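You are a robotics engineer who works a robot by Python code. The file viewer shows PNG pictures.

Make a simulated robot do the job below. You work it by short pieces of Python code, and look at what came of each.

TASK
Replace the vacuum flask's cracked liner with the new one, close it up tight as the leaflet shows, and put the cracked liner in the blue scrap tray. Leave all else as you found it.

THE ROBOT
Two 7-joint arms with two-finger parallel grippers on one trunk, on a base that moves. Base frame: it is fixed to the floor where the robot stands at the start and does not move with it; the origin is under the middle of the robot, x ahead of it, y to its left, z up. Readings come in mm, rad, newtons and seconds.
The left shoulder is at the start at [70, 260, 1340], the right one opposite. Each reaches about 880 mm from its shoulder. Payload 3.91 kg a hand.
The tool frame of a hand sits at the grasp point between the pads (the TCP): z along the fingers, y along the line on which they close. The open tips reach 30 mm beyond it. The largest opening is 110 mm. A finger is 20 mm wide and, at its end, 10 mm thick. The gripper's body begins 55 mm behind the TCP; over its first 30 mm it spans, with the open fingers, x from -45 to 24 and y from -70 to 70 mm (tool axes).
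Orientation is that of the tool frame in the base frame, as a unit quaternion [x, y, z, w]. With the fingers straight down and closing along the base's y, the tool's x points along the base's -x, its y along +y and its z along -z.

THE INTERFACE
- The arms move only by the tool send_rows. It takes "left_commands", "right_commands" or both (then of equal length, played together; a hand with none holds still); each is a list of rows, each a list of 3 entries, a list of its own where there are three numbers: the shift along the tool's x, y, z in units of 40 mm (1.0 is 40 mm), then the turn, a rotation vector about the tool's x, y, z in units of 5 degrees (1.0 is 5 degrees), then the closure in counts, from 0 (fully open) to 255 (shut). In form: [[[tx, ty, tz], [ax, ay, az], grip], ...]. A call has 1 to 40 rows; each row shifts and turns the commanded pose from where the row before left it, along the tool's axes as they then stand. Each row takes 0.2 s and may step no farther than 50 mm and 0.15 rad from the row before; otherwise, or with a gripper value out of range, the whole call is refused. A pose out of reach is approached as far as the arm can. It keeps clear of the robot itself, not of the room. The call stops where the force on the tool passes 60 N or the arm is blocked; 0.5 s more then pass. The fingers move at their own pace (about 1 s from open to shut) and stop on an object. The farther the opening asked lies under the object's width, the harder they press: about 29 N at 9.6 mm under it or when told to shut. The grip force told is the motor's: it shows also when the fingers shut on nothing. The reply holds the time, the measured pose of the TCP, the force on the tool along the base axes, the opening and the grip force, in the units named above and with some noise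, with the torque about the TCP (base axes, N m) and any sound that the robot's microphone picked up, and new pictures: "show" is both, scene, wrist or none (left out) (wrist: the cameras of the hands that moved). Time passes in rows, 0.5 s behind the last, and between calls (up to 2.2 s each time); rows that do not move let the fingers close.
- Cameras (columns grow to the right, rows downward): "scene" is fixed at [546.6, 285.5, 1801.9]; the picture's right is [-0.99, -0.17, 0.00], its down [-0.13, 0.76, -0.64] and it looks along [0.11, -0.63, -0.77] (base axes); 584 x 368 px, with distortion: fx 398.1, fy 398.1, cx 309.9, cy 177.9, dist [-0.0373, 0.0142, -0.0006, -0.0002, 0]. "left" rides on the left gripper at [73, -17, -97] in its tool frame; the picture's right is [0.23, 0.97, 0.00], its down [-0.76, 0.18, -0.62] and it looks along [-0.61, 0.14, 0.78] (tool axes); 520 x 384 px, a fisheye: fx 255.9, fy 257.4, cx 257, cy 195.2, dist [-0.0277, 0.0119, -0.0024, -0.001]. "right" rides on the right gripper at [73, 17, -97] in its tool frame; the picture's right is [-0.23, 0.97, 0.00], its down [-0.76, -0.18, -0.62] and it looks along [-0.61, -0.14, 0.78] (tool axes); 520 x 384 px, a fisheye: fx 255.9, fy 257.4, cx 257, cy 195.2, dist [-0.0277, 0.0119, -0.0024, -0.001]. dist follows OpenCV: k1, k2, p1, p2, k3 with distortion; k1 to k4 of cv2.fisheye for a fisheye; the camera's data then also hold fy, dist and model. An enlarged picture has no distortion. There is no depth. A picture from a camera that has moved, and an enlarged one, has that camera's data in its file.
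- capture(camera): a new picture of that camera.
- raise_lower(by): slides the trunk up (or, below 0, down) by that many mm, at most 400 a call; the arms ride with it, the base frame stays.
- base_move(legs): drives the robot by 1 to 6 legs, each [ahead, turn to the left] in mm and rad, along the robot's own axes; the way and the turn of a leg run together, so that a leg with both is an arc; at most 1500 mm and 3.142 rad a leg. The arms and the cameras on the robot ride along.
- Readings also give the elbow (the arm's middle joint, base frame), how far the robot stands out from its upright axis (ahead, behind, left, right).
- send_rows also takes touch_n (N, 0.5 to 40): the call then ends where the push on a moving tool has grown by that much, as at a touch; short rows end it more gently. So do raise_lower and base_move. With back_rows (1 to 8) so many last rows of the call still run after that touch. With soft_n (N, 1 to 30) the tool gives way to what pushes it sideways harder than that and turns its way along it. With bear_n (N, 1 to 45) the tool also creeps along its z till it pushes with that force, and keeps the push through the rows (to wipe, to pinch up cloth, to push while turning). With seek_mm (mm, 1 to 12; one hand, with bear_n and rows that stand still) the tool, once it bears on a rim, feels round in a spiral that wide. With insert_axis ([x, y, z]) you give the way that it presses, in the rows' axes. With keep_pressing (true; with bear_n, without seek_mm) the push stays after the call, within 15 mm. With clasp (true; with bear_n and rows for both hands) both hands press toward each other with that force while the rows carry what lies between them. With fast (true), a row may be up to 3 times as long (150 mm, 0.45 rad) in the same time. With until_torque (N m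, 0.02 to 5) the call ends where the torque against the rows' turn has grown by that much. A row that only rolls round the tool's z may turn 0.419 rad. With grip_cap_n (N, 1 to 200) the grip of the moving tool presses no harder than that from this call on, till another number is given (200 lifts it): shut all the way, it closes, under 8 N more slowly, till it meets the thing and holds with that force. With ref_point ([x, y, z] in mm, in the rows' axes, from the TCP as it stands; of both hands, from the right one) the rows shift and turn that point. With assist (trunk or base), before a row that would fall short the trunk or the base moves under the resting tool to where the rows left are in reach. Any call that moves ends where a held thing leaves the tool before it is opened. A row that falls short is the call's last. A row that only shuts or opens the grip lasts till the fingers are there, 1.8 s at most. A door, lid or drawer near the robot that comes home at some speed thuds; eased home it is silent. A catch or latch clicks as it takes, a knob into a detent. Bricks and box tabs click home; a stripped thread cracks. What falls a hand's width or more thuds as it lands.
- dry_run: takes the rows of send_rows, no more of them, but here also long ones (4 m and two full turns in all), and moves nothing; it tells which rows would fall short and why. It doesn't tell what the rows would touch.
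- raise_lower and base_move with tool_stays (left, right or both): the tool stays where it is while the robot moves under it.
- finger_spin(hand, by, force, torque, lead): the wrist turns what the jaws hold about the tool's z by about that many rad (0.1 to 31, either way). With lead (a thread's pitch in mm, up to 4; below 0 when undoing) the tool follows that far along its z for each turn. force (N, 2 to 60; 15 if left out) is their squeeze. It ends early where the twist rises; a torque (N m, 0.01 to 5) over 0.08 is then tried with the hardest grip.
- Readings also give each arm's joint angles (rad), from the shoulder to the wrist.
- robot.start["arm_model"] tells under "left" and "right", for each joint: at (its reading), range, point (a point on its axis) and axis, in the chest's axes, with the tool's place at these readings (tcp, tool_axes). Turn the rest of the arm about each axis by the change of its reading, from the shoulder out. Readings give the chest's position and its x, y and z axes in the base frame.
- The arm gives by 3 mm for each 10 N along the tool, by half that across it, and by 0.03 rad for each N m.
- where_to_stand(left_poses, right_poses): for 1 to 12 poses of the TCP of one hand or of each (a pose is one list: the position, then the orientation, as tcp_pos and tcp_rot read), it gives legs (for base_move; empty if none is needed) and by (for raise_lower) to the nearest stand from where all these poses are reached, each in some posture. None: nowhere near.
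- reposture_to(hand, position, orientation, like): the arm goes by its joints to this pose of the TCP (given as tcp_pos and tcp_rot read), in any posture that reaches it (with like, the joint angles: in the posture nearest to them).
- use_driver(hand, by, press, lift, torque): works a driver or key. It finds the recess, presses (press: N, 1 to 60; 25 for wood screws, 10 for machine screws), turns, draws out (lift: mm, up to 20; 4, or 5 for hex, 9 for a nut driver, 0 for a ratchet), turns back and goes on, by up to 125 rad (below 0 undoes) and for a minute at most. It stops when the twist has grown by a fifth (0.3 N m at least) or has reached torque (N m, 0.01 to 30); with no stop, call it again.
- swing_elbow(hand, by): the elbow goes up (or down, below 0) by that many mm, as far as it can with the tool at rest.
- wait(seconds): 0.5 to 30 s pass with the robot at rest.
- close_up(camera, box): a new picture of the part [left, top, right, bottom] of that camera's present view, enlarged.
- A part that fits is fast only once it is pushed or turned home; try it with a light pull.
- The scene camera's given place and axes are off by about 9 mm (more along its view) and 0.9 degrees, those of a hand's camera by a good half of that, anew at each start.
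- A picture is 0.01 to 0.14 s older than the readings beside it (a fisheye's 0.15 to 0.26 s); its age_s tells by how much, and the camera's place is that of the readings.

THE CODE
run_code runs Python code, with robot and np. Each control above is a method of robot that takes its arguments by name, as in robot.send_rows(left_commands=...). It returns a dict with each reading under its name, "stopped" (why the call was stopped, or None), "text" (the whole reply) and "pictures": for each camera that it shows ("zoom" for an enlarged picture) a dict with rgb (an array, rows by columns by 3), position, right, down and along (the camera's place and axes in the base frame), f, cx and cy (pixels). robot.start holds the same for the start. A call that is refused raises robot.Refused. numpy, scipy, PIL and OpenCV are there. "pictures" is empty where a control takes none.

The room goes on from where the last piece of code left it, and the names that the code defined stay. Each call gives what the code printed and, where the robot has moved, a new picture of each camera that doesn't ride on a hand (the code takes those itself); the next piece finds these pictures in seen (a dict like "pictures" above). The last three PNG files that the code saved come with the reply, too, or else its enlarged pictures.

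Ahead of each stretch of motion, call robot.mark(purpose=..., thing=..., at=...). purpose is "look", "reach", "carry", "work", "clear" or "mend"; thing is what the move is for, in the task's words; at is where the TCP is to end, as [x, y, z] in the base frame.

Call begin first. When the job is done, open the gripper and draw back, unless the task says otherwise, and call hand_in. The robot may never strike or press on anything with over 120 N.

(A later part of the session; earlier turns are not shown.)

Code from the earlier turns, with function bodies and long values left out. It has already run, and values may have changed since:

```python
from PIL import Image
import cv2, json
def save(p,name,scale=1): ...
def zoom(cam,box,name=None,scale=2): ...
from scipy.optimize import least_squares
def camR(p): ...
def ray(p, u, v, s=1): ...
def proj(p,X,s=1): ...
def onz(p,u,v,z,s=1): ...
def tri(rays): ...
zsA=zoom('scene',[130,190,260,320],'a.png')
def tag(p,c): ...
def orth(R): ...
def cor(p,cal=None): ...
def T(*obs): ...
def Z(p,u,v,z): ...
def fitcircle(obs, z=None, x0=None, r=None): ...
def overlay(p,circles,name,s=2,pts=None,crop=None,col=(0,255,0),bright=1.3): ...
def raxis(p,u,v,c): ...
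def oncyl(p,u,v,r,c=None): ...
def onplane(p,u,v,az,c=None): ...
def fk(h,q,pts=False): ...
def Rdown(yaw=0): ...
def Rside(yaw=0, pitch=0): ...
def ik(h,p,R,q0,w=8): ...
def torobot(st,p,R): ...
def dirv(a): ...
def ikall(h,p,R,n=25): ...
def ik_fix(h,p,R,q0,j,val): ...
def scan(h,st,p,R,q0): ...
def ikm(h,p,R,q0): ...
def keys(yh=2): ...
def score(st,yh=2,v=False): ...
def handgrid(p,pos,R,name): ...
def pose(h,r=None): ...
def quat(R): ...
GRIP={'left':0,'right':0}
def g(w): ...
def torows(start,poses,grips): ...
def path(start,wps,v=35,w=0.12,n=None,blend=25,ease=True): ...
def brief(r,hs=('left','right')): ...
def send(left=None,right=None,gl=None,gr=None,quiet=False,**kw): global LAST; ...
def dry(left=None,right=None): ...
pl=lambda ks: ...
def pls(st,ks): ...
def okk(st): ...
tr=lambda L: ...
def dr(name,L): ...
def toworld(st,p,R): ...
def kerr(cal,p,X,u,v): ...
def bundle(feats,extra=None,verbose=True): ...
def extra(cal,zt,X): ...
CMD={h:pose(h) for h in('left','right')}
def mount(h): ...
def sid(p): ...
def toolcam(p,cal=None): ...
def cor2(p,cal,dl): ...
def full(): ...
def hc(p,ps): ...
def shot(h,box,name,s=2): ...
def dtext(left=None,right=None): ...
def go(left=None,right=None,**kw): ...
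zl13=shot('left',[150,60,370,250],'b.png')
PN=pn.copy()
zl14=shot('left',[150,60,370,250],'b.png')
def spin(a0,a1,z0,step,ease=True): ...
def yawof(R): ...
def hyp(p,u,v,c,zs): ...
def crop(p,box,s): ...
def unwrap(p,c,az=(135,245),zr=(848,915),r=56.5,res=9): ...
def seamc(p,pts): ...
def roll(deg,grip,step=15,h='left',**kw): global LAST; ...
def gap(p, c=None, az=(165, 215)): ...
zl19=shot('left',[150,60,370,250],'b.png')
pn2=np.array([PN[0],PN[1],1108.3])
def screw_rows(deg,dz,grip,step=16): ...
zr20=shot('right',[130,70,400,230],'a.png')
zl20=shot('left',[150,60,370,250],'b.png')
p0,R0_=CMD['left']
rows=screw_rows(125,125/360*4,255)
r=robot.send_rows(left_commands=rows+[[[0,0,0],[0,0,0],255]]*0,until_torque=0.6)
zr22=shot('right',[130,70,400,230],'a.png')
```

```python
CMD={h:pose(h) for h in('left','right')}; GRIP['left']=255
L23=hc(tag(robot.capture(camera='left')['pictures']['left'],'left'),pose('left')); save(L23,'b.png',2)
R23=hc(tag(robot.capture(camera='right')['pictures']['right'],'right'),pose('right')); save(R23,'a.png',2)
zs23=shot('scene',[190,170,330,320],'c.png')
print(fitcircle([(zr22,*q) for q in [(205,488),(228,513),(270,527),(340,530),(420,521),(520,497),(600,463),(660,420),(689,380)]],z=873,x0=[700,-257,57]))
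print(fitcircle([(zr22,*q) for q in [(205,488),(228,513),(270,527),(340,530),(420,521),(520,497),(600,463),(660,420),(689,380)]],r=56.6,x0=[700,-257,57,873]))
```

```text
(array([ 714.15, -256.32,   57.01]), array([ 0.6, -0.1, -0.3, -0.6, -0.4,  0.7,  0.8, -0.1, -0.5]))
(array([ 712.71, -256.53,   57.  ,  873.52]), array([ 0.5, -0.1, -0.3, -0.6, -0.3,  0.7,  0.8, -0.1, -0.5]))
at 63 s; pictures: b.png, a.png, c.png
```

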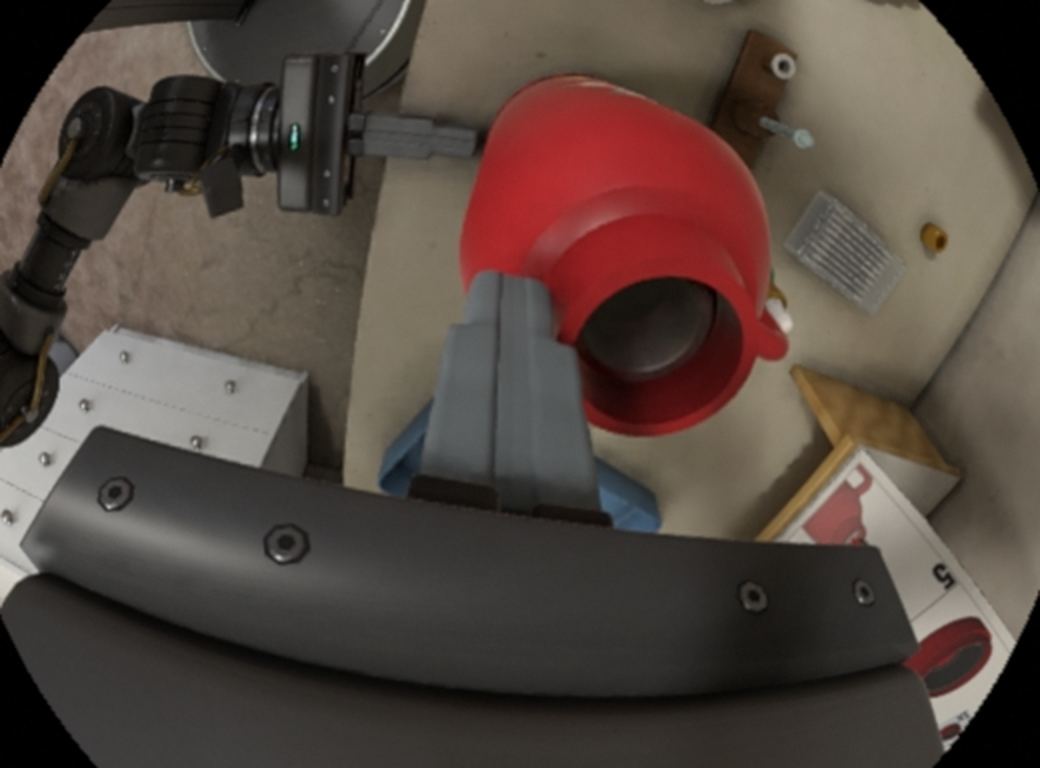

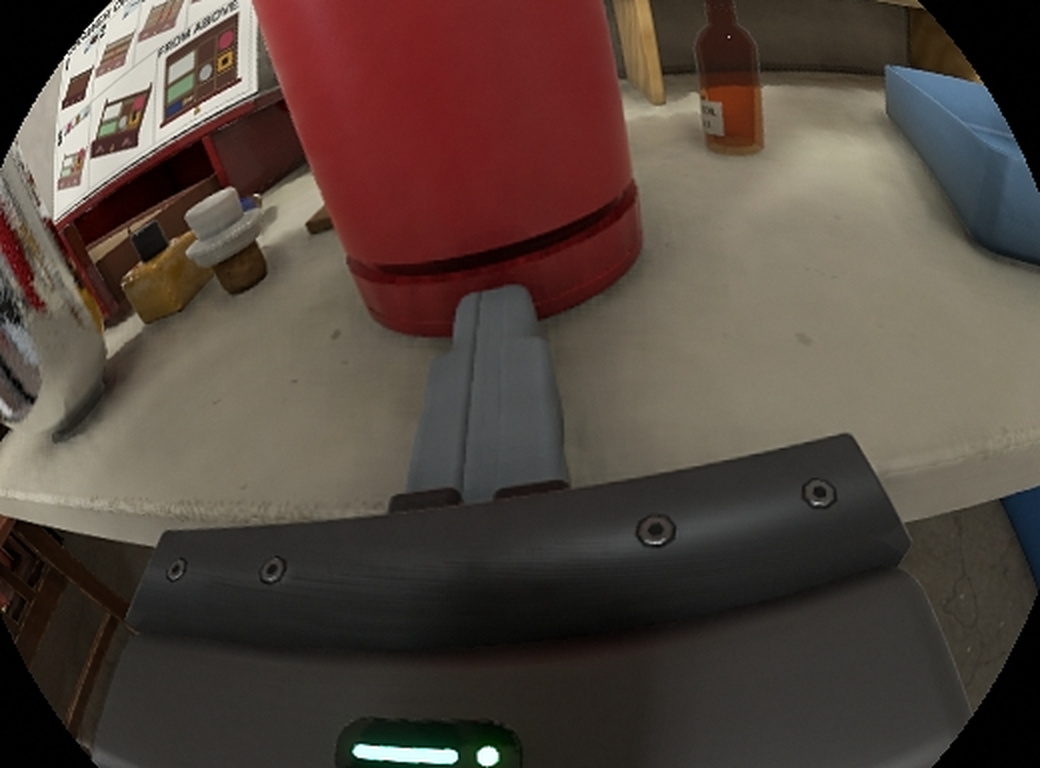

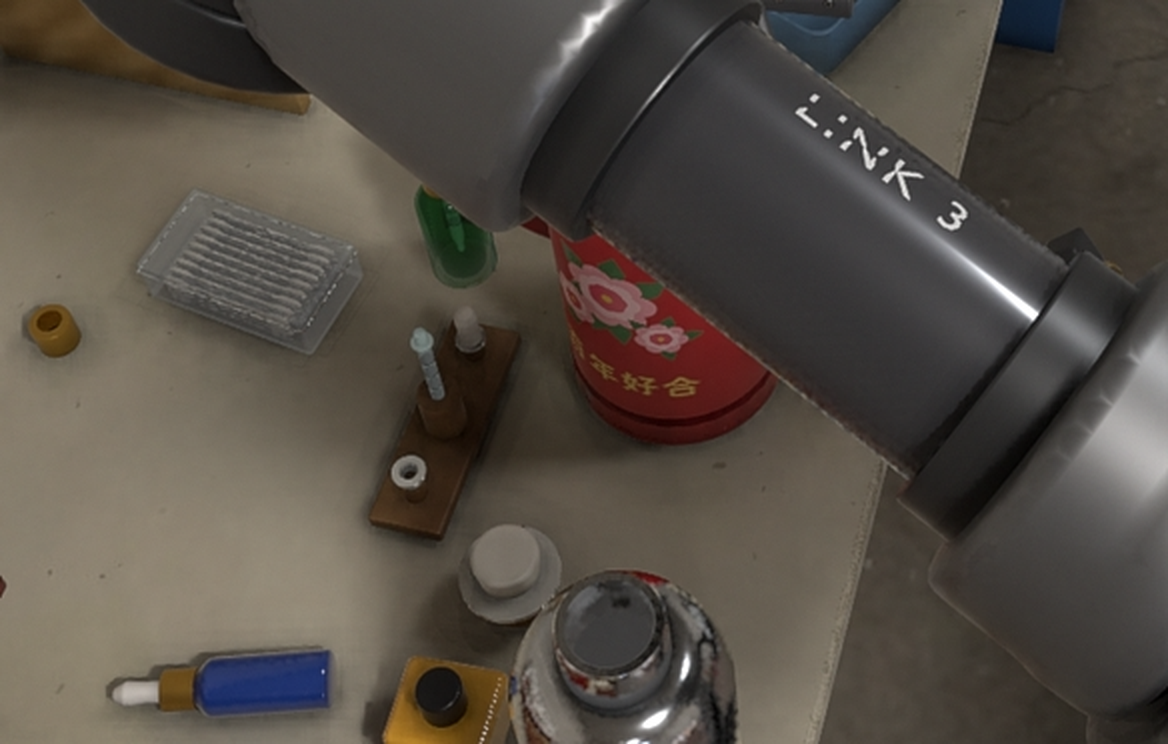

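```python
nt=[(L23,*q) for q in [(572,318),(620,268),(680,258),(735,285),(762,345),(735,408),(660,436),(600,420)]]
print([fitcircle(nt,z=zz,x0=[714,-258,28])[0] for zz in(1099,1101)])
P=Z(L23,778,345,1028); print('handle',P,np.degrees(np.arctan2(P[1]+256.5,P[0]-714)))
print('green',Z(zs23,465,262,852),Z(zsA,815,190,852),'stand',Z(zs23,370,518,861),Z(zsA,711,484,861),Z(zs23,520,333,861),Z(zsA,880,268,861))
def ok(r):
    if r['stopped']: raise RuntimeError('stopped: '+r['stopped'])
    return r
def rollpath(p0,a0,p1,a1,step=22,n=None):
    n=n or int(np.ceil(abs(a1-a0)/step))+1; wt=np.ones(n); wt[0]=wt[-1]=0.5; f=np.cumsum(wt)/wt.sum()
    return [(np.array(p0)+(np.array(p1)-p0)*x,Rdown(a0+(a1-a0)*x)) for x in f]
p0,R0_=CMD['left']; y0=yawof(R0_)%360
robot.mark(purpose='mend',thing='vacuum flask',at=[714.,-256.5,1112.])
up=p0+[-2,0,28]
Lp=[(p0+[-2,0,8],Rdown(y0)),(up,Rdown(y0))]+rollpath(up,y0,np.array([714.,-256.5,1141.]),78)
r=ok(go(left=Lp,right=[CMD['right']]*len(Lp),gl=[255,255]+[g(76)]*20,gr=0))
zl24=shot('left',[150,60,370,250],'b.png'); zr24=shot('right',[130,70,400,230],'a.png')
```

```text
[array([ 715.69, -253.42,   27.07]), array([ 714.62, -252.29,   26.55])]
handle [ 801.97 -272.14 1028.  ] -10.083135647116698
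green [ 843.7  -291.81  852.  ] [ 844.8  -290.19  852.  ] stand [ 845.92 -129.23  861.  ] [ 844.68 -128.19  861.  ] [ 798.77 -246.69  861.  ] [ 799.49 -247.16  861.  ]
Traceback (most recent call last):
  File "code62", line 16, in <module>
    r=ok(go(left=Lp,right=[CMD['right']]*len(Lp),gl=[255,255]+[g(76)]*20,gr=0))
         ~~^^^^^^^^^^^^^^^^^^^^^^^^^^^^^^^^^^^^^^^^^^^^^^^^^^^^^^^^^^^^^^^^^^^
  File "code43", line 5, in go
    return send(left=left,right=right,**kw)
  File "code19", line 51, in send
    r=getattr(robot,'send_rows')(**a,**kw); LAST=r
Refused: row 3 steps farther than a row can; nothing moved
at 63 s; pictures: scene
```

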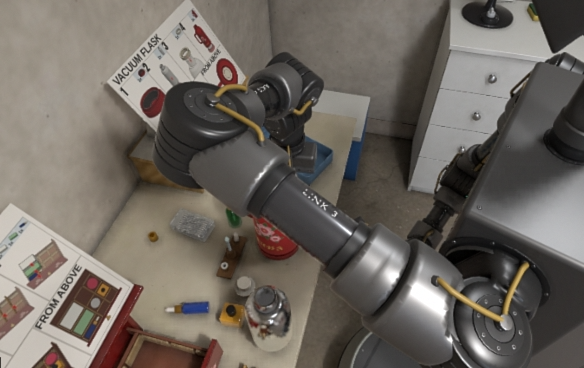

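```python
_torows=torows
def torows(start,poses,grips):
    return [[[round(x,6)+0.0 for x in t],[round(x,6)+0.0 for x in a],gg] for t,a,gg in _torows(start,poses,grips)]
over=np.array([714.5,-254.5,1141.])
Lp=[(p0+[-2,0,8],Rdown(y0)),(p0+[-1,0,26],Rdown(y0-4)),(up*0.7+over*0.3,Rdown(y0-12)),(up*0.2+over*0.8,Rdown(y0-20)),(over,Rdown(y0-28))]+rollpath(over,y0-28,over,78)
r=ok(go(left=Lp,right=[CMD['right']]*len(Lp),gl=[255,255]+[g(76)]*20,gr=0))
zl24=shot('left',[150,60,370,250],'b.png'); zr24=shot('right',[130,70,400,230],'a.png')
```

```text
t 66.5 stopped None
  left [ 713.2 -255.  1142. ] F [0.3, 0.1, -0.1] M [-0.03, 0.02, 0.0] w 76.0 gf 0.0 q [ 2.13  0.03 -2.24  1.74 -0.85  0.45 -1.25]
  right [ 619.4 -260.7  862.8] F [-0.2, -0.5, -0.1] M [-0.02, -0.01, 0.0] w 109.6 gf 0.0 q [ 0.25  0.21 -1.59  1.4   1.05 -0.08 -2.69]
  > left joints allow a turn about the tool's z of: [1.92, -4.363]
  > right joints allow a turn about the tool's z of: [5.585, -0.349]
at 67 s; pictures: scene, b.png, a.png
```

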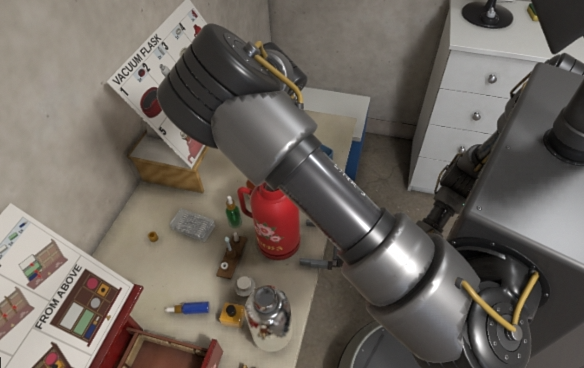

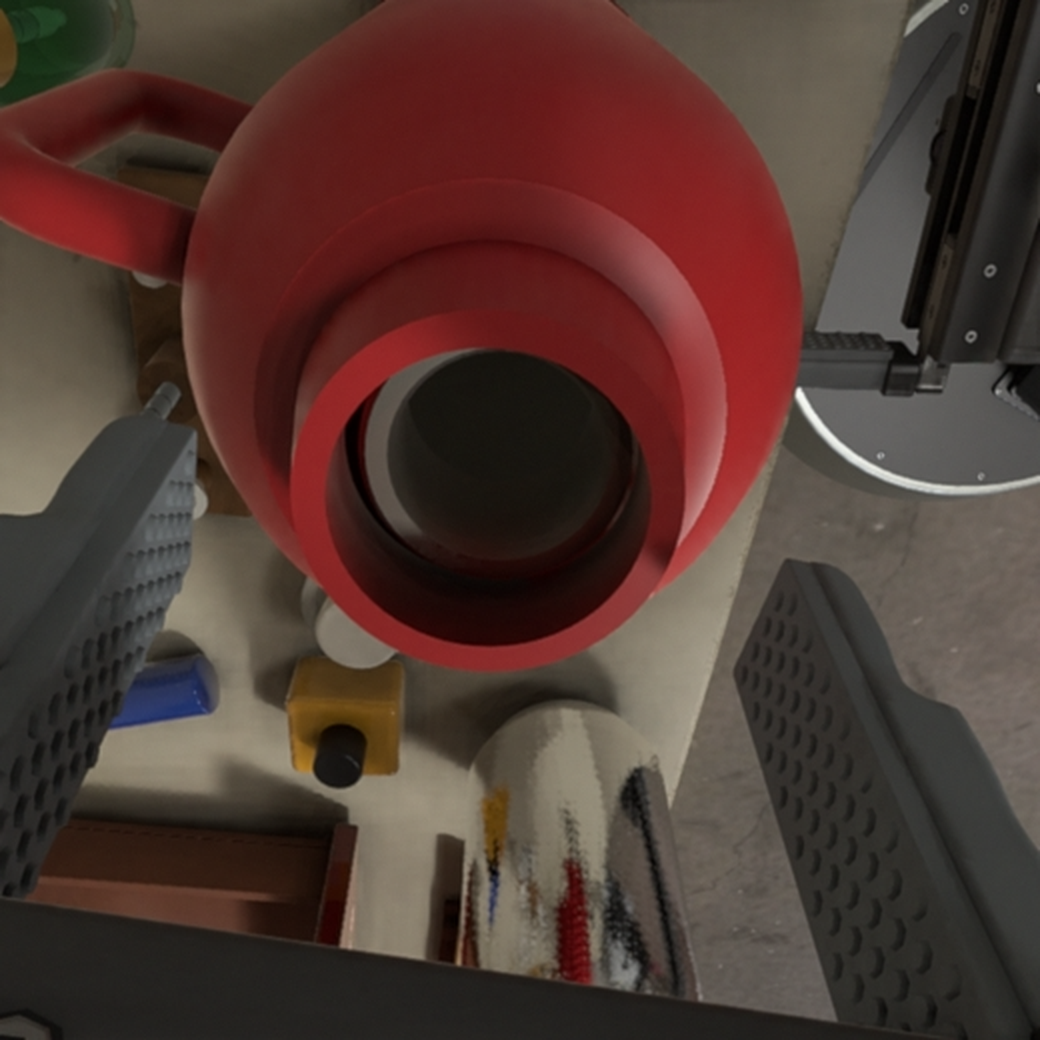

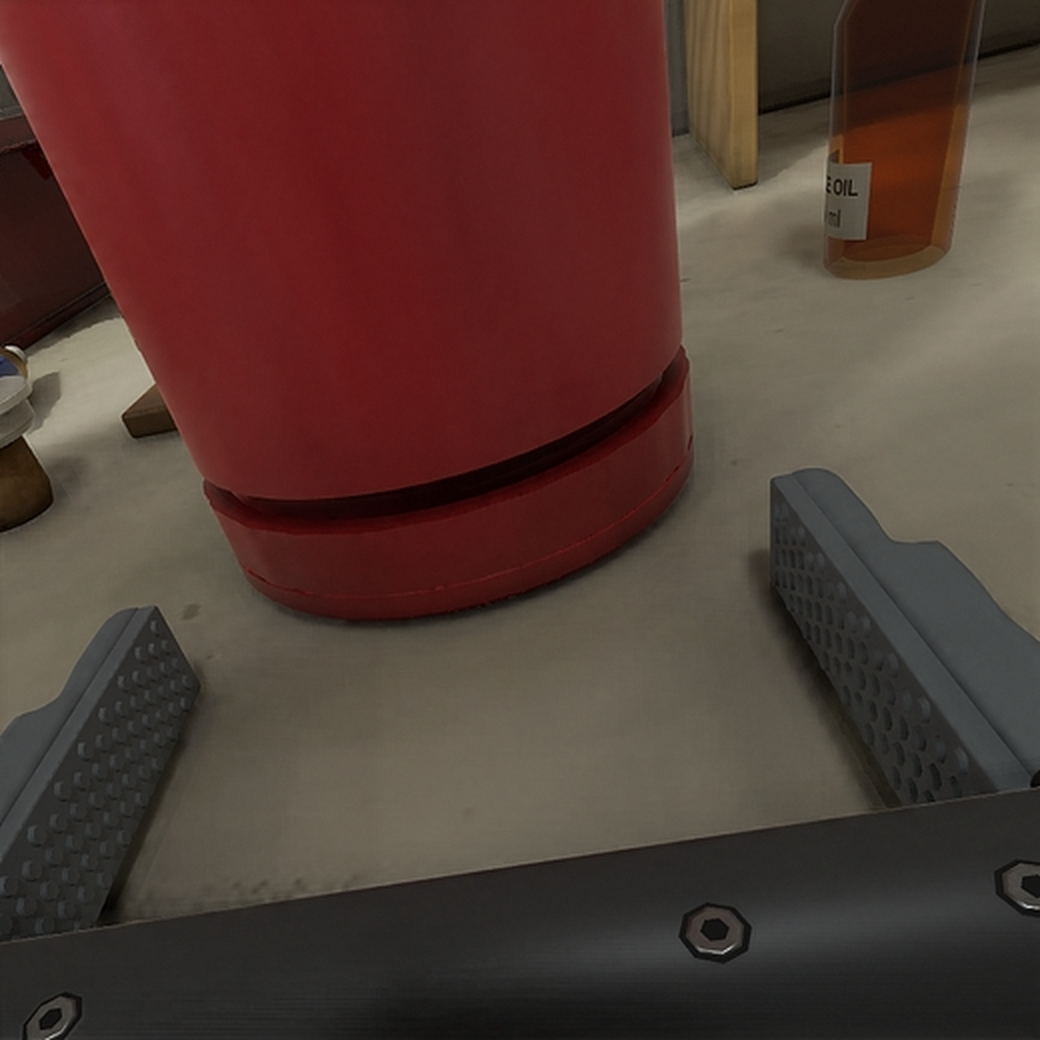

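```python
def toolcircle(p,pts,r,axis=2,x0=(0,0,30)):
    q=toolcam(p); rays=[ray(q,u,v,2) for u,v in pts]; oth=[i for i in range(3) if i!=axis]
    def res(x):
        return [np.linalg.norm((o+d*(x[axis]-o[axis])/d[axis])[oth]-x[oth])-r for o,d in rays]
    s=least_squares(res,np.array(x0,float)); return s.x,round(float(np.abs(s.fun).max()),2)
print('13',toolcircle(zl13,[(301,500),(325,420),(400,357),(495,337),(590,360),(660,425),(689,520),(665,605),(590,670),(495,689),(400,665),(325,595)],27.25))
print('14',toolcircle(zl14,[(250,600),(280,515),(370,445),(485,418),(600,447),(685,520),(719,625),(690,715),(600,785),(485,811),(370,787),(285,712)],27.25))
print('19',toolcircle(zl19,[(249,650),(275,565),(360,497),(490,464),(610,497),(700,575),(730,670),(700,760),(610,830),(490,856),(380,835),(285,755)],27.25))
print('20',toolcircle(zl20,[(250,610),(280,522),(370,452),(480,425),(595,452),(680,525),(709,620),(683,715),(595,785),(480,809),(370,787),(283,712)],27.25))
print('24',toolcircle(zl24,[(291,480),(318,395),(395,331),(490,309),(585,333),(658,398),(686,490),(660,580),(585,648),(485,671),(392,647),(317,572)],27.25))
print(pose('left'),CMD['left'])
```

```text
13 (array([-1.29,  1.15, 40.49]), 0.42)
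14 (array([-0.72, -0.02, 11.77]), 0.34)
19 (array([-2.96,  1.17,  5.89]), 0.53)
20 (array([-2.18, -0.16, 13.46]), 0.37)
24 (array([ 1.52, -0.42, 41.28]), 0.33)
(array([ 713.2, -255. , 1142. ]), array([[-0.22, -0.98, -0.  ],
       [-0.98,  0.22,  0.  ],
       [-0.  ,  0.  , -1.  ]])) (array([ 714.5, -254.5, 1141. ]), array([[-0.21, -0.98,  0.  ],
       [-0.98,  0.21,  0.  ],
       [ 0.  ,  0.  , -1.  ]]))
at 67 s; pictures: none, as the robot has not moved
```

```python
p0,R0_=CMD['left']; pn=p0+R0_@[2.3,-0.4,29.5]
robot.mark(purpose='mend',thing='vacuum flask',at=[668.3,-258.5,1112.])
Lp=path(CMD['left'],[(pn,R0_)],n=4)
r=ok(go(left=Lp+[Lp[-1]],gl=[g(76),g(74),g(72),g(70),255]))
assert 56<r['left_grip_width']<63
print(pose('left')[0]-CMD['left'][0])
ZN=pn[2]
tgt=np.array([677.,-258.3,ZN+4.5])
r=ok(go(left=[(pn+[0,0,2],R0_),(pn+[0,0,4.5],R0_)]+path((pn+[0,0,4.5],R0_),[(tgt,R0_)],n=6)))
zr25=shot('right',[130,70,400,230],'a.png'); zl25=shot('left',[150,60,370,250],'b.png')
```

```text
t 68.7 stopped None
  left [ 715.1 -257.  1112.8] F [0.3, 1.1, -0.2] M [-0.07, -0.07, -0.01] w 60.2 gf 28.7 q [ 2.05  0.03 -2.23  1.72 -0.87  0.39 -1.26]
  > left joints allow a turn about the tool's z of: [1.92, -4.363]
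[ 0.69 -0.17  1.3 ]
t 70.7 stopped None
  left [ 677.  -258.2 1117.4] F [0.5, 0.3, -5.9] M [-0.04, -0.05, 0.01] w 60.2 gf 29.2 q [ 2.07  0.01 -2.17  1.82 -0.89  0.35 -1.15]
  > left joints allow a turn about the tool's z of: [1.92, -4.189]
at 71 s; pictures: scene, a.png, b.png
```

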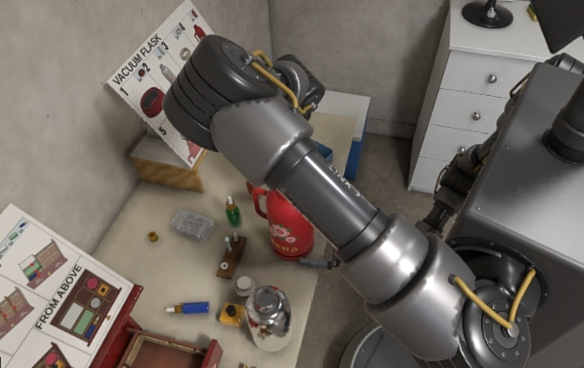

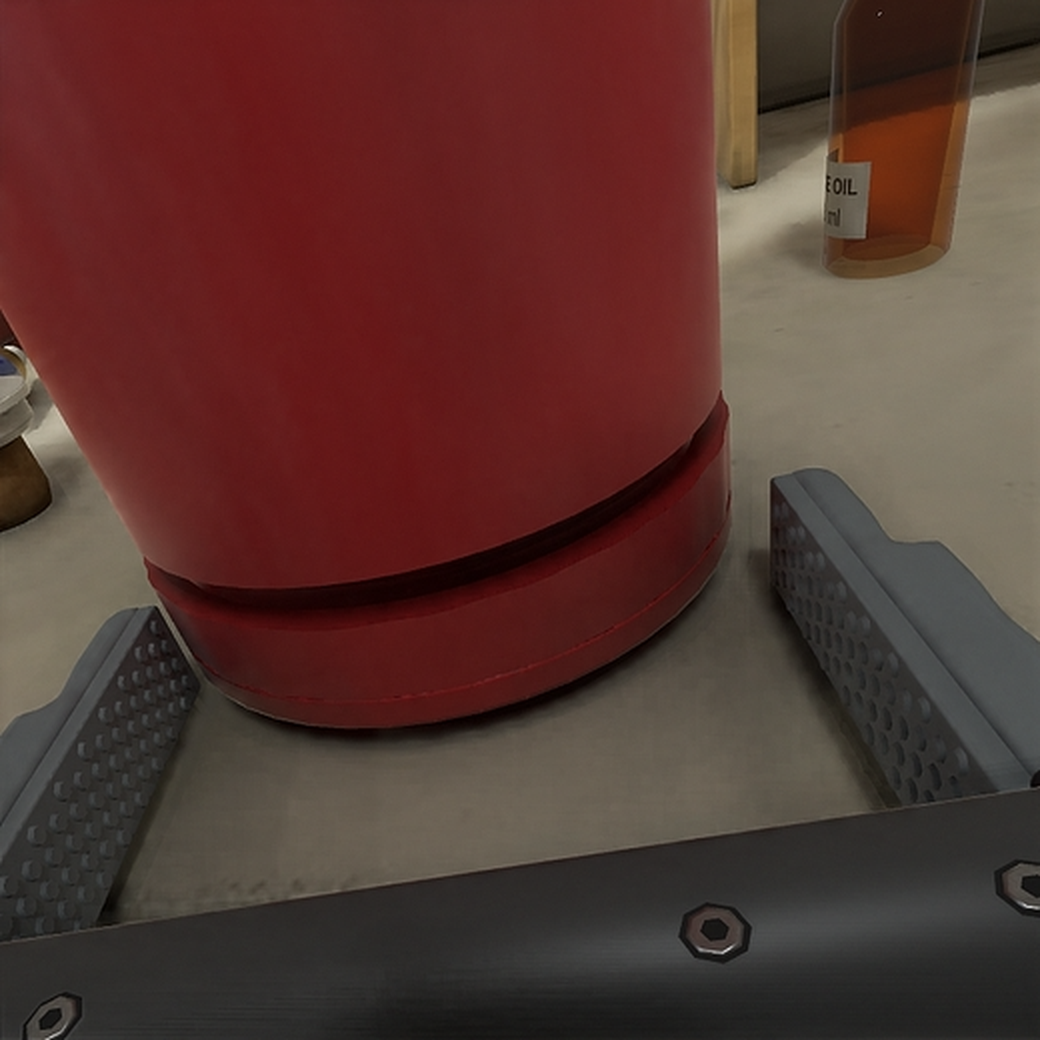

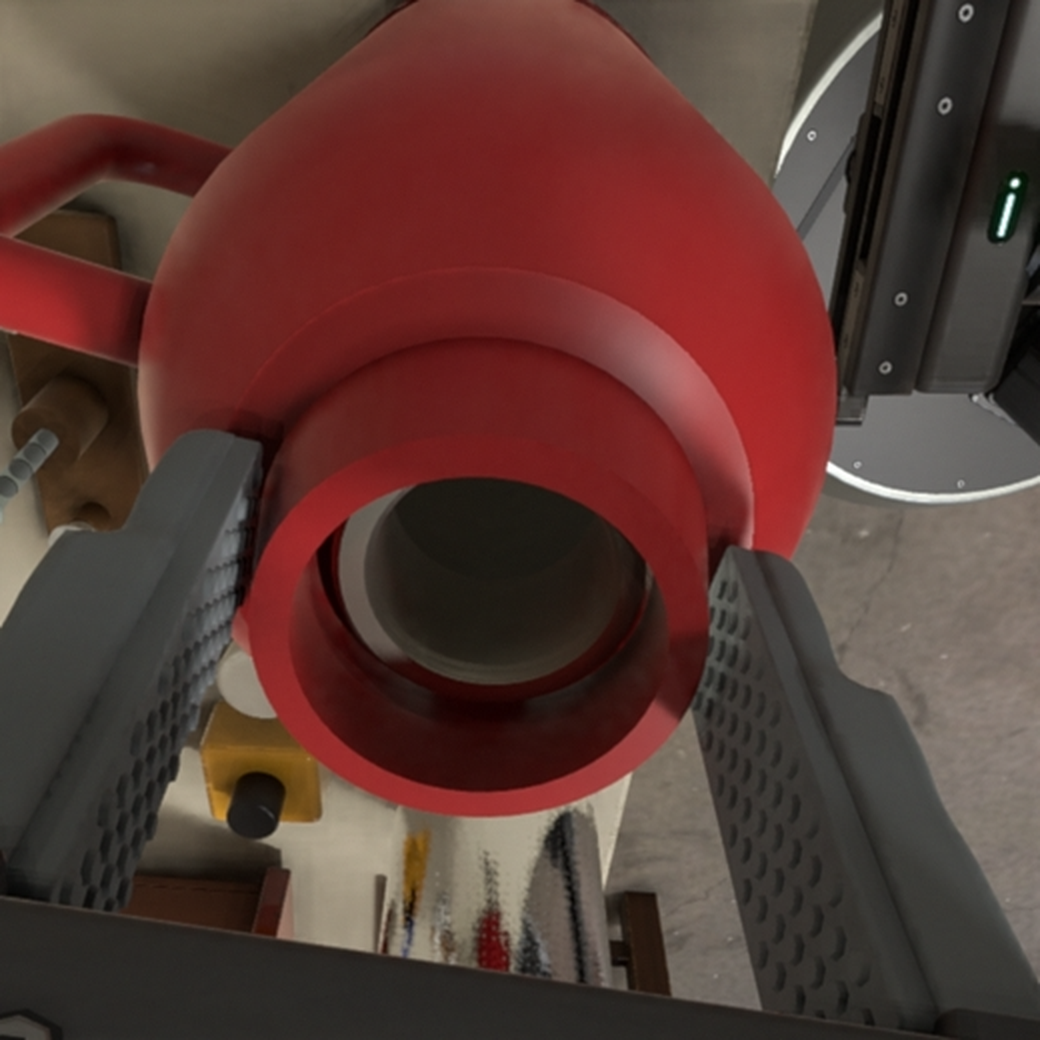

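```python
def basec(p,pts): return toolcircle(p,pts,56.6,axis=0,x0=(10,0,50))
print('20',basec(zr20,[(172,580),(200,616),(260,641),(340,648),(440,638),(550,605),(650,558),(720,502),(749,455)]))
print('25',basec(zr25,[(147,568),(175,602),(240,625),(320,629),(420,617),(530,584),(630,534),(700,472),(727,425)]))
```

```text
20 (array([10.47, -0.32, 57.01]), 0.61)
25 (array([13.81, -4.17, 58.18]), 0.96)
at 71 s; pictures: none, as the robot has not moved
```

```python
p0,R0_=CMD['left']; tg=p0+[-9.2,-3.9,0]
Lp=[(p0+[-2,-2.5,0],R0_),(p0+[-6,-3.9,0],R0_),(tg,R0_),(tg+[0,0,-2.5],R0_),(tg+[0,0.5,-5],R0_),(tg+[0,1.2,-7.5],R0_)]
r=ok(go(left=Lp))
zr26=shot('right',[130,70,400,230],'a.png')
r=ok(go(right=[CMD['right']],gr=255,grip_cap_n=14)); brief(r,['left'])
zr27=shot('right',[130,70,400,230],'b.png')
```

```text
t 72.2 stopped None
  left [ 666.2 -262.4 1114.3] F [-1.0, -2.3, 1.1] M [-0.09, -0.04, 0.02] w 60.2 gf 28.7 q [ 2.06 -0.   -2.16  1.83 -0.89  0.33 -1.12]
  > left joints allow a turn about the tool's z of: [1.92, -4.189]
t 72.9 stopped None
  right [ 618.7 -258.7  862.6] F [-2.2, 1.6, 0.6] M [-0.05, -0.01, -0.08] w 106.8 gf 12.6 q [ 0.25  0.21 -1.59  1.4   1.05 -0.08 -2.69]
  > right joints allow a turn about the tool's z of: [5.585, -0.349]
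t 72.9 stopped None
  left [ 667.1 -259.1 1113. ] F [2.2, -0.8, 2.9] M [-0.07, -0.16, 0.1] w 60.2 gf 29.0 q [ 2.06 -0.   -2.16  1.83 -0.89  0.33 -1.12]
  > right joints allow a turn about the tool's z of: [5.585, -0.349]
at 73 s; pictures: scene, a.png, b.png
```

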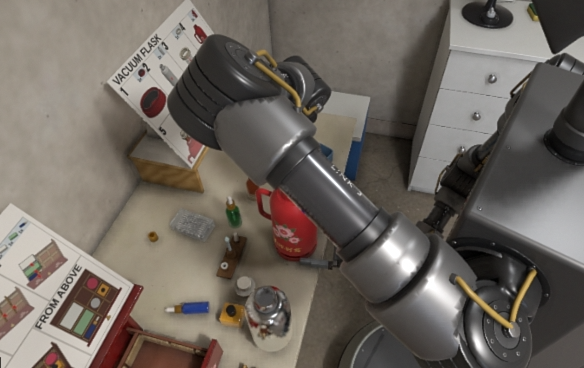

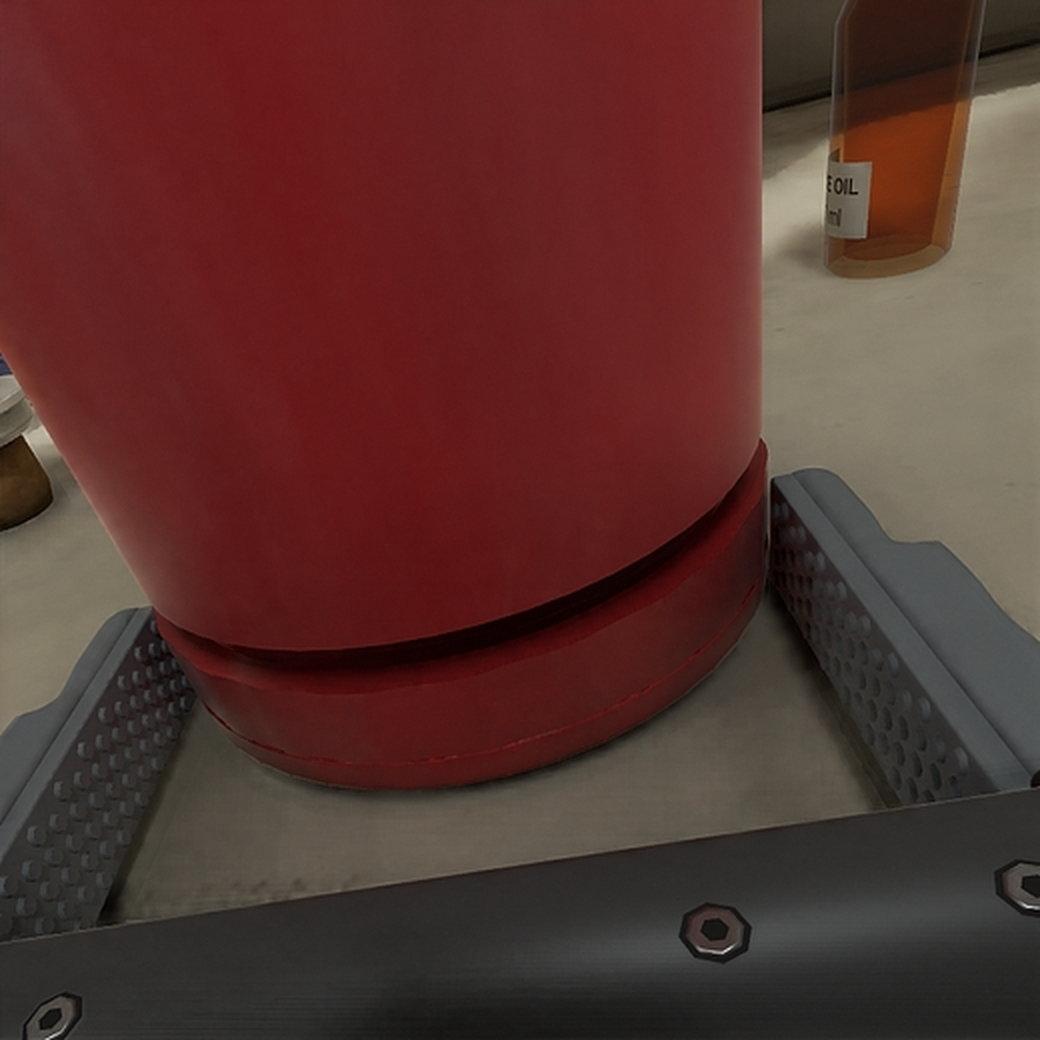

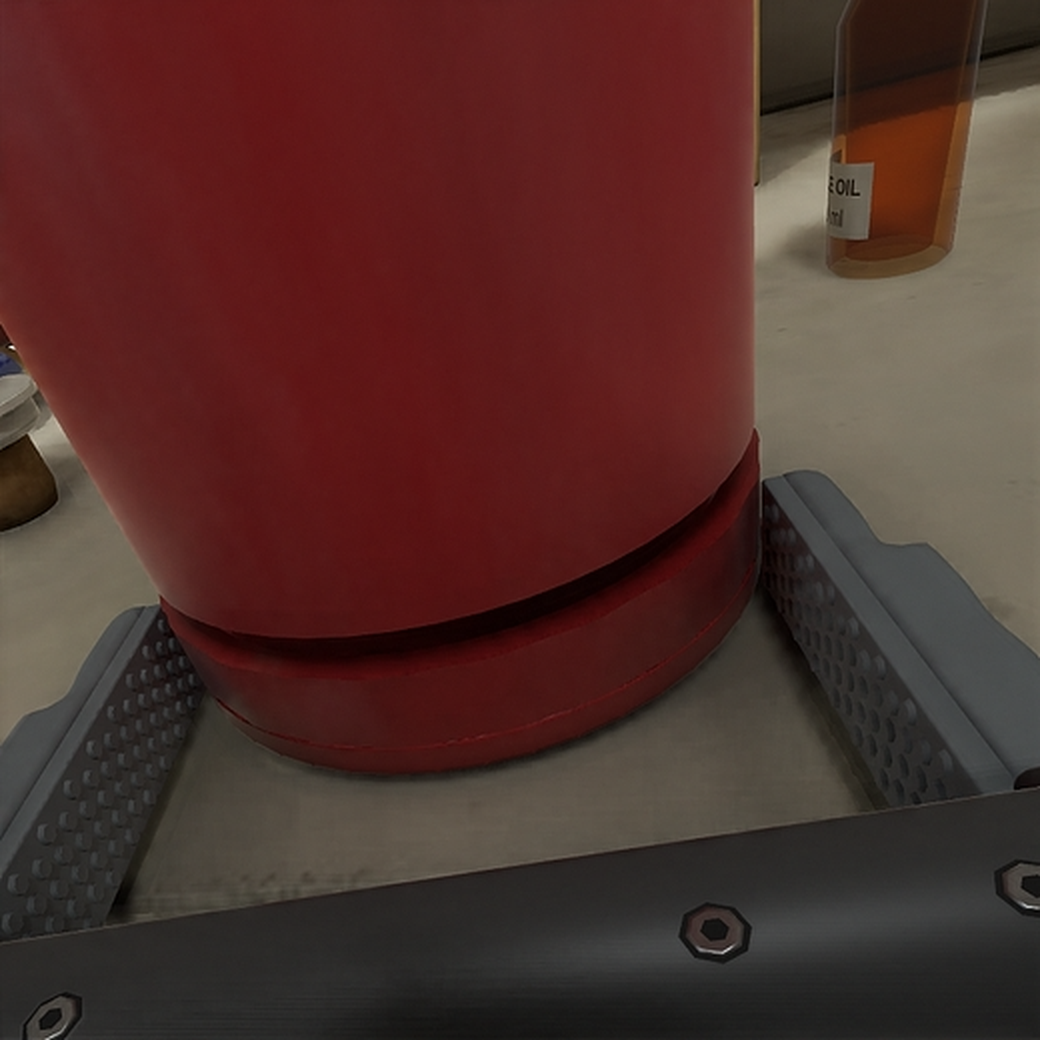

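```python
b27=basec(zr27,[(160,603),(190,645),(255,674),(340,681),(440,671),(550,636),(650,587),(725,525),(758,470)]); print(b27, pose('right')[0]+pose('right')[1]@b27[0])
b20=basec(zr20,[(172,580),(200,616),(260,641),(340,648),(440,638),(550,605),(650,558),(720,502),(749,455)])
print('25',toolcircle(zl25,[(250,618),(280,530),(370,460),(480,433),(595,460),(680,533),(709,628),(683,722),(595,792),(480,816),(370,794),(283,720)],27.25))
zl27=shot('left',[150,60,370,250],'b.png'); print(CMD['left'][0],pose('left'))
```

```text
(array([ 9.67, -1.08, 50.22]), 0.81) [ 669.19 -256.36  870.43]
25 (array([-2.78, -0.03, 12.76]), 0.35)
[ 667.8 -261.  1108.5] (array([ 667.1, -259.1, 1113. ]), array([[-0.21, -0.98,  0.01],
       [-0.98,  0.21,  0.  ],
       [-0.01, -0.01, -1.  ]]))
at 73 s; pictures: b.png
```

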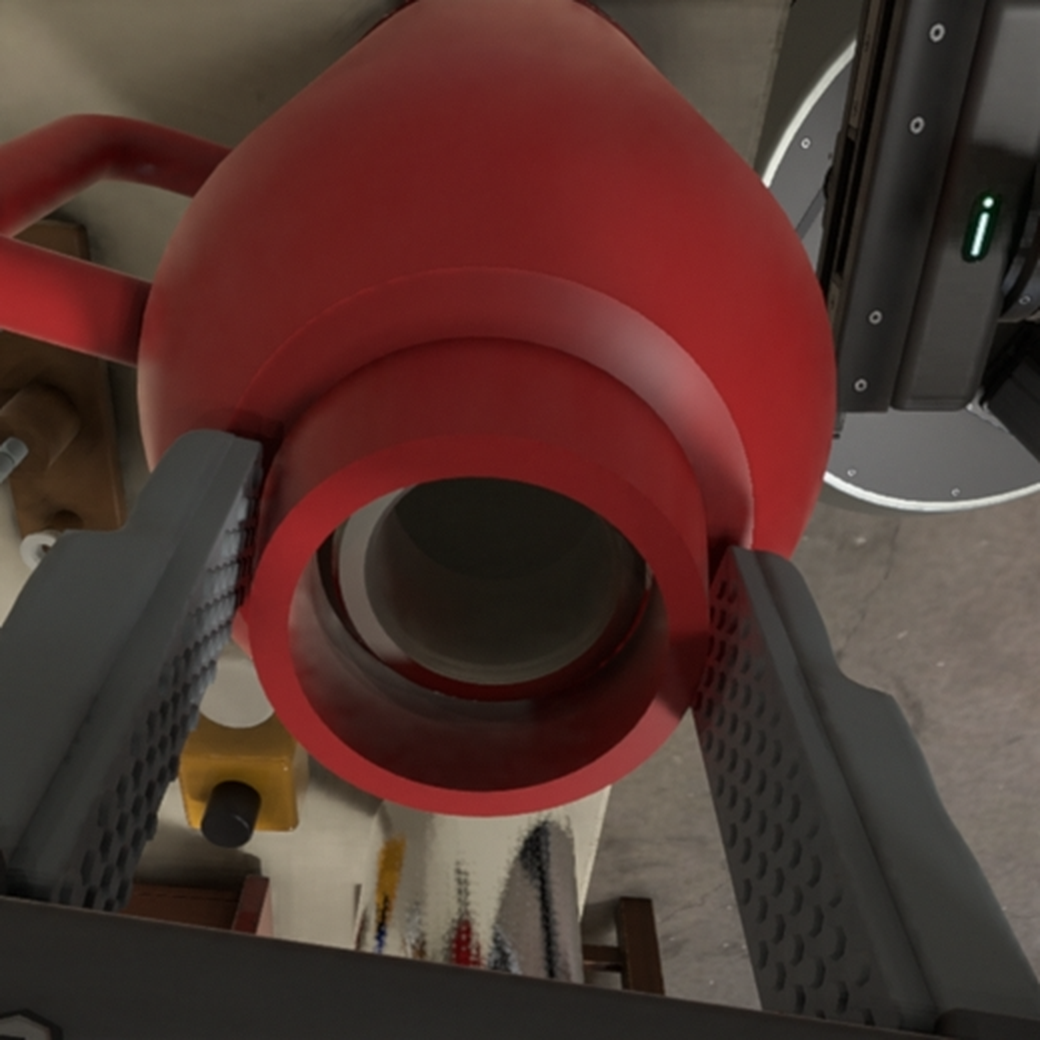

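```python
robot.mark(purpose='work',thing="flask's shell",at=[669.3,-258.,1116.])
p0,R0_=CMD['left']; p1=p0+[1.4,1.7,2.0]; YC=78
Lp=[(p1,Rdown(YC+3))]+rollpath(p1,YC+3,p1+[0,0,127/360*4],YC+130,step=16)
r=ok(go(left=Lp,until_torque=0.6)); brief(r,['right']); YC+=130
zr28=shot('right',[130,70,400,230],'a.png')
```

```text
t 75.3 stopped None
  left [ 668.8 -259.  1115.9] F [2.0, -0.7, 0.0] M [-0.32, -0.2, -0.05] w 60.0 gf 28.6 q [ 1.91  0.08 -1.92  1.82 -1.18  0.24  1.07]
  > left joints allow a turn about the tool's z of: [4.189, -1.92]
t 75.3 stopped None
  right [ 617.4 -259.4  861.4] F [-1.4, 2.2, 0.4] M [0.09, 0.04, 0.1] w 102.6 gf 13.0 q [ 0.25  0.21 -1.59  1.41  1.04 -0.09 -2.68]
  > left joints allow a turn about the tool's z of: [4.189, -1.92]
at 75 s; pictures: scene, a.png
```

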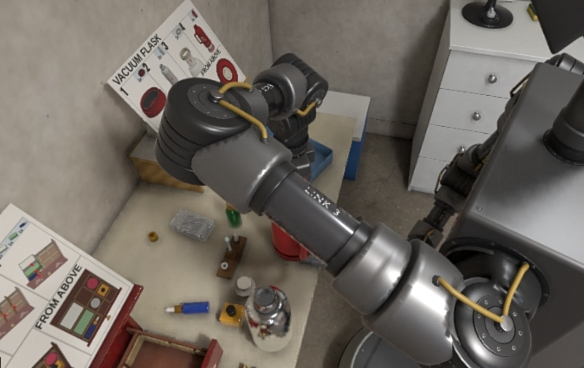

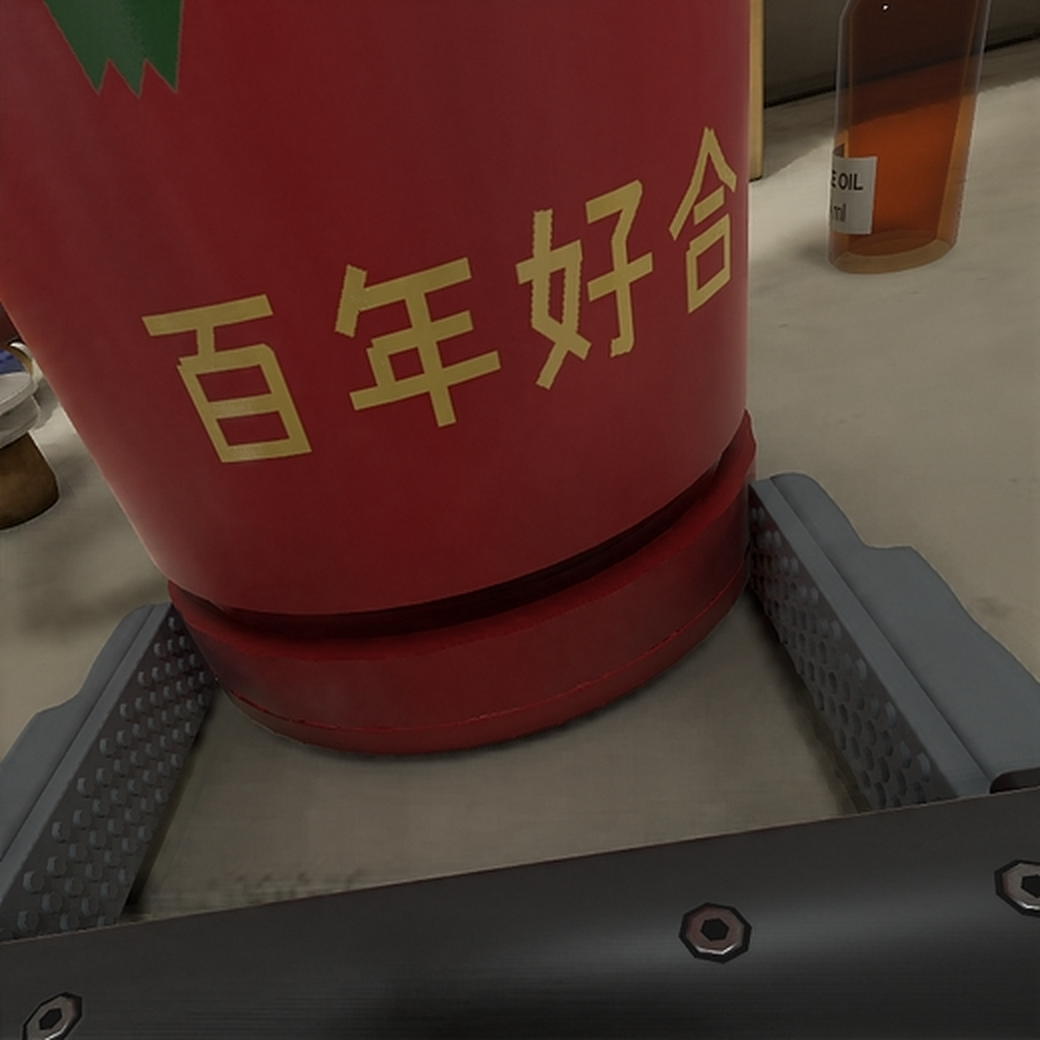

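```python
b28=basec(zr28,[(168,588),(195,625),(260,653),(340,659),(440,649),(550,614),(650,564),(725,502),(755,450)]); print(b28, pose('right')[0]+pose('right')[1]@b28[0])
s28=toolcircle(zr28,[(165,573),(205,598),(260,611),(340,613),(440,599),(550,563),(650,512),(715,462),(745,418)],56.0,axis=0,x0=(18,0,50)); print(s28)
s20=toolcircle(zr20,[(175,572),(215,595),(260,604),(340,607),(440,593),(550,559),(650,510),(715,460),(743,415)],56.0,axis=0,x0=(18,0,50)); print(s20,b20)
def unwrapT(p,c,az=(-55,55),xr=(-14,50),r=56.5,res=9):
    A=np.radians(np.arange(az[0],az[1],1/res)); Xs=np.arange(xr[1],xr[0],-1/6)
    AA,XX_=np.meshgrid(A,Xs); X=np.stack([XX_+0.044*(-r*np.cos(AA)),c[1]+r*np.sin(AA),c[2]-r*np.cos(AA)-0.044*(XX_-c[0])],-1).reshape(-1,3)
    uv=proj(toolcam(p),X).astype(np.float32).reshape(AA.shape+(2,))
    return np.clip(cv2.remap(p['rgb'],uv[...,0],uv[...,1],cv2.INTER_CUBIC)*2.4,0,255).astype(np.uint8)
Image.fromarray(np.vstack([unwrapT(z,b[0],xr=(-14,30)) for z,b in((zr20,b20),(zr27,b27),(zr28,b28))])).save('a.png')
```

```text
(array([10.54, -0.66, 54.4 ]), 0.93) [ 672.15 -257.03  869.63]
(array([16.96, -0.99, 56.13]), 0.9)
(array([16.54, -0.51, 58.24]), 0.55) (array([10.47, -0.32, 57.01]), 0.61)
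at 75 s; pictures: a.png
```

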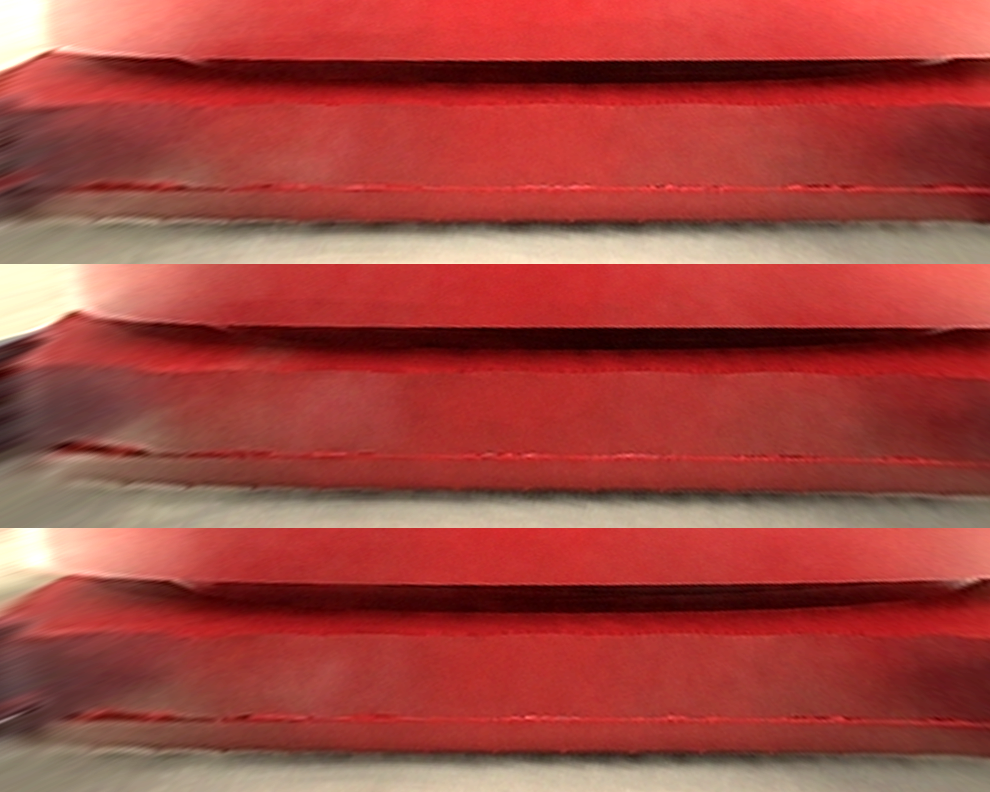

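```python
robot.mark(purpose='work',thing="flask's shell",at=[672.5,-258.,1125.])
p0,R0_=CMD['left']; p1=p0+[3.2,0.8,-0.5]
r=ok(go(left=[(p0+[1.5,0.4,-0.5],R0_),(p1,R0_),(p1,R0_)],right=[CMD['right']]*3,gr=0))
zr29=shot('right',[130,70,400,230],'b.png')
r=go(left=[(p1+[0,0,d],R0_) for d in (1,2,3,4,5.5)],touch_n=4.5); brief(r,['right'])
zr30=shot('right',[130,70,400,230],'a.png')
```

```text
t 76.1 stopped None
  left [ 672.5 -258.5 1115.3] F [1.6, -0.2, -0.2] M [-0.23, -0.07, 0.0] w 60.0 gf 28.5 q [ 1.91  0.09 -1.93  1.8  -1.18  0.25  1.05]
  right [ 620.  -260.2  862.6] F [1.3, 0.5, -0.1] M [0.01, -0.03, 0.0] w 110.1 gf 0.1 q [ 0.26  0.21 -1.59  1.41  1.04 -0.09 -2.68]
  > left joints allow a turn about the tool's z of: [4.189, -1.92]
  > right joints allow a turn about the tool's z of: [5.585, -0.349]
t 77.5 stopped None
  left [ 671.8 -258.  1120.4] F [0.9, 0.3, -2.0] M [-0.04, 0.0, -0.04] w 60.0 gf 28.8 q [ 1.92  0.08 -1.92  1.8  -1.19  0.27  1.05]
  > left joints allow a turn about the tool's z of: [4.189, -1.92]
t 77.5 stopped None
  right [ 619.9 -260.3  862.5] F [-1.0, 0.4, -0.1] M [0.02, 0.0, 0.01] w 110.1 gf 0.0 q [ 0.26  0.21 -1.59  1.41  1.04 -0.09 -2.68]
  > left joints allow a turn about the tool's z of: [4.189, -1.92]
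at 78 s; pictures: scene, b.png, a.png
```

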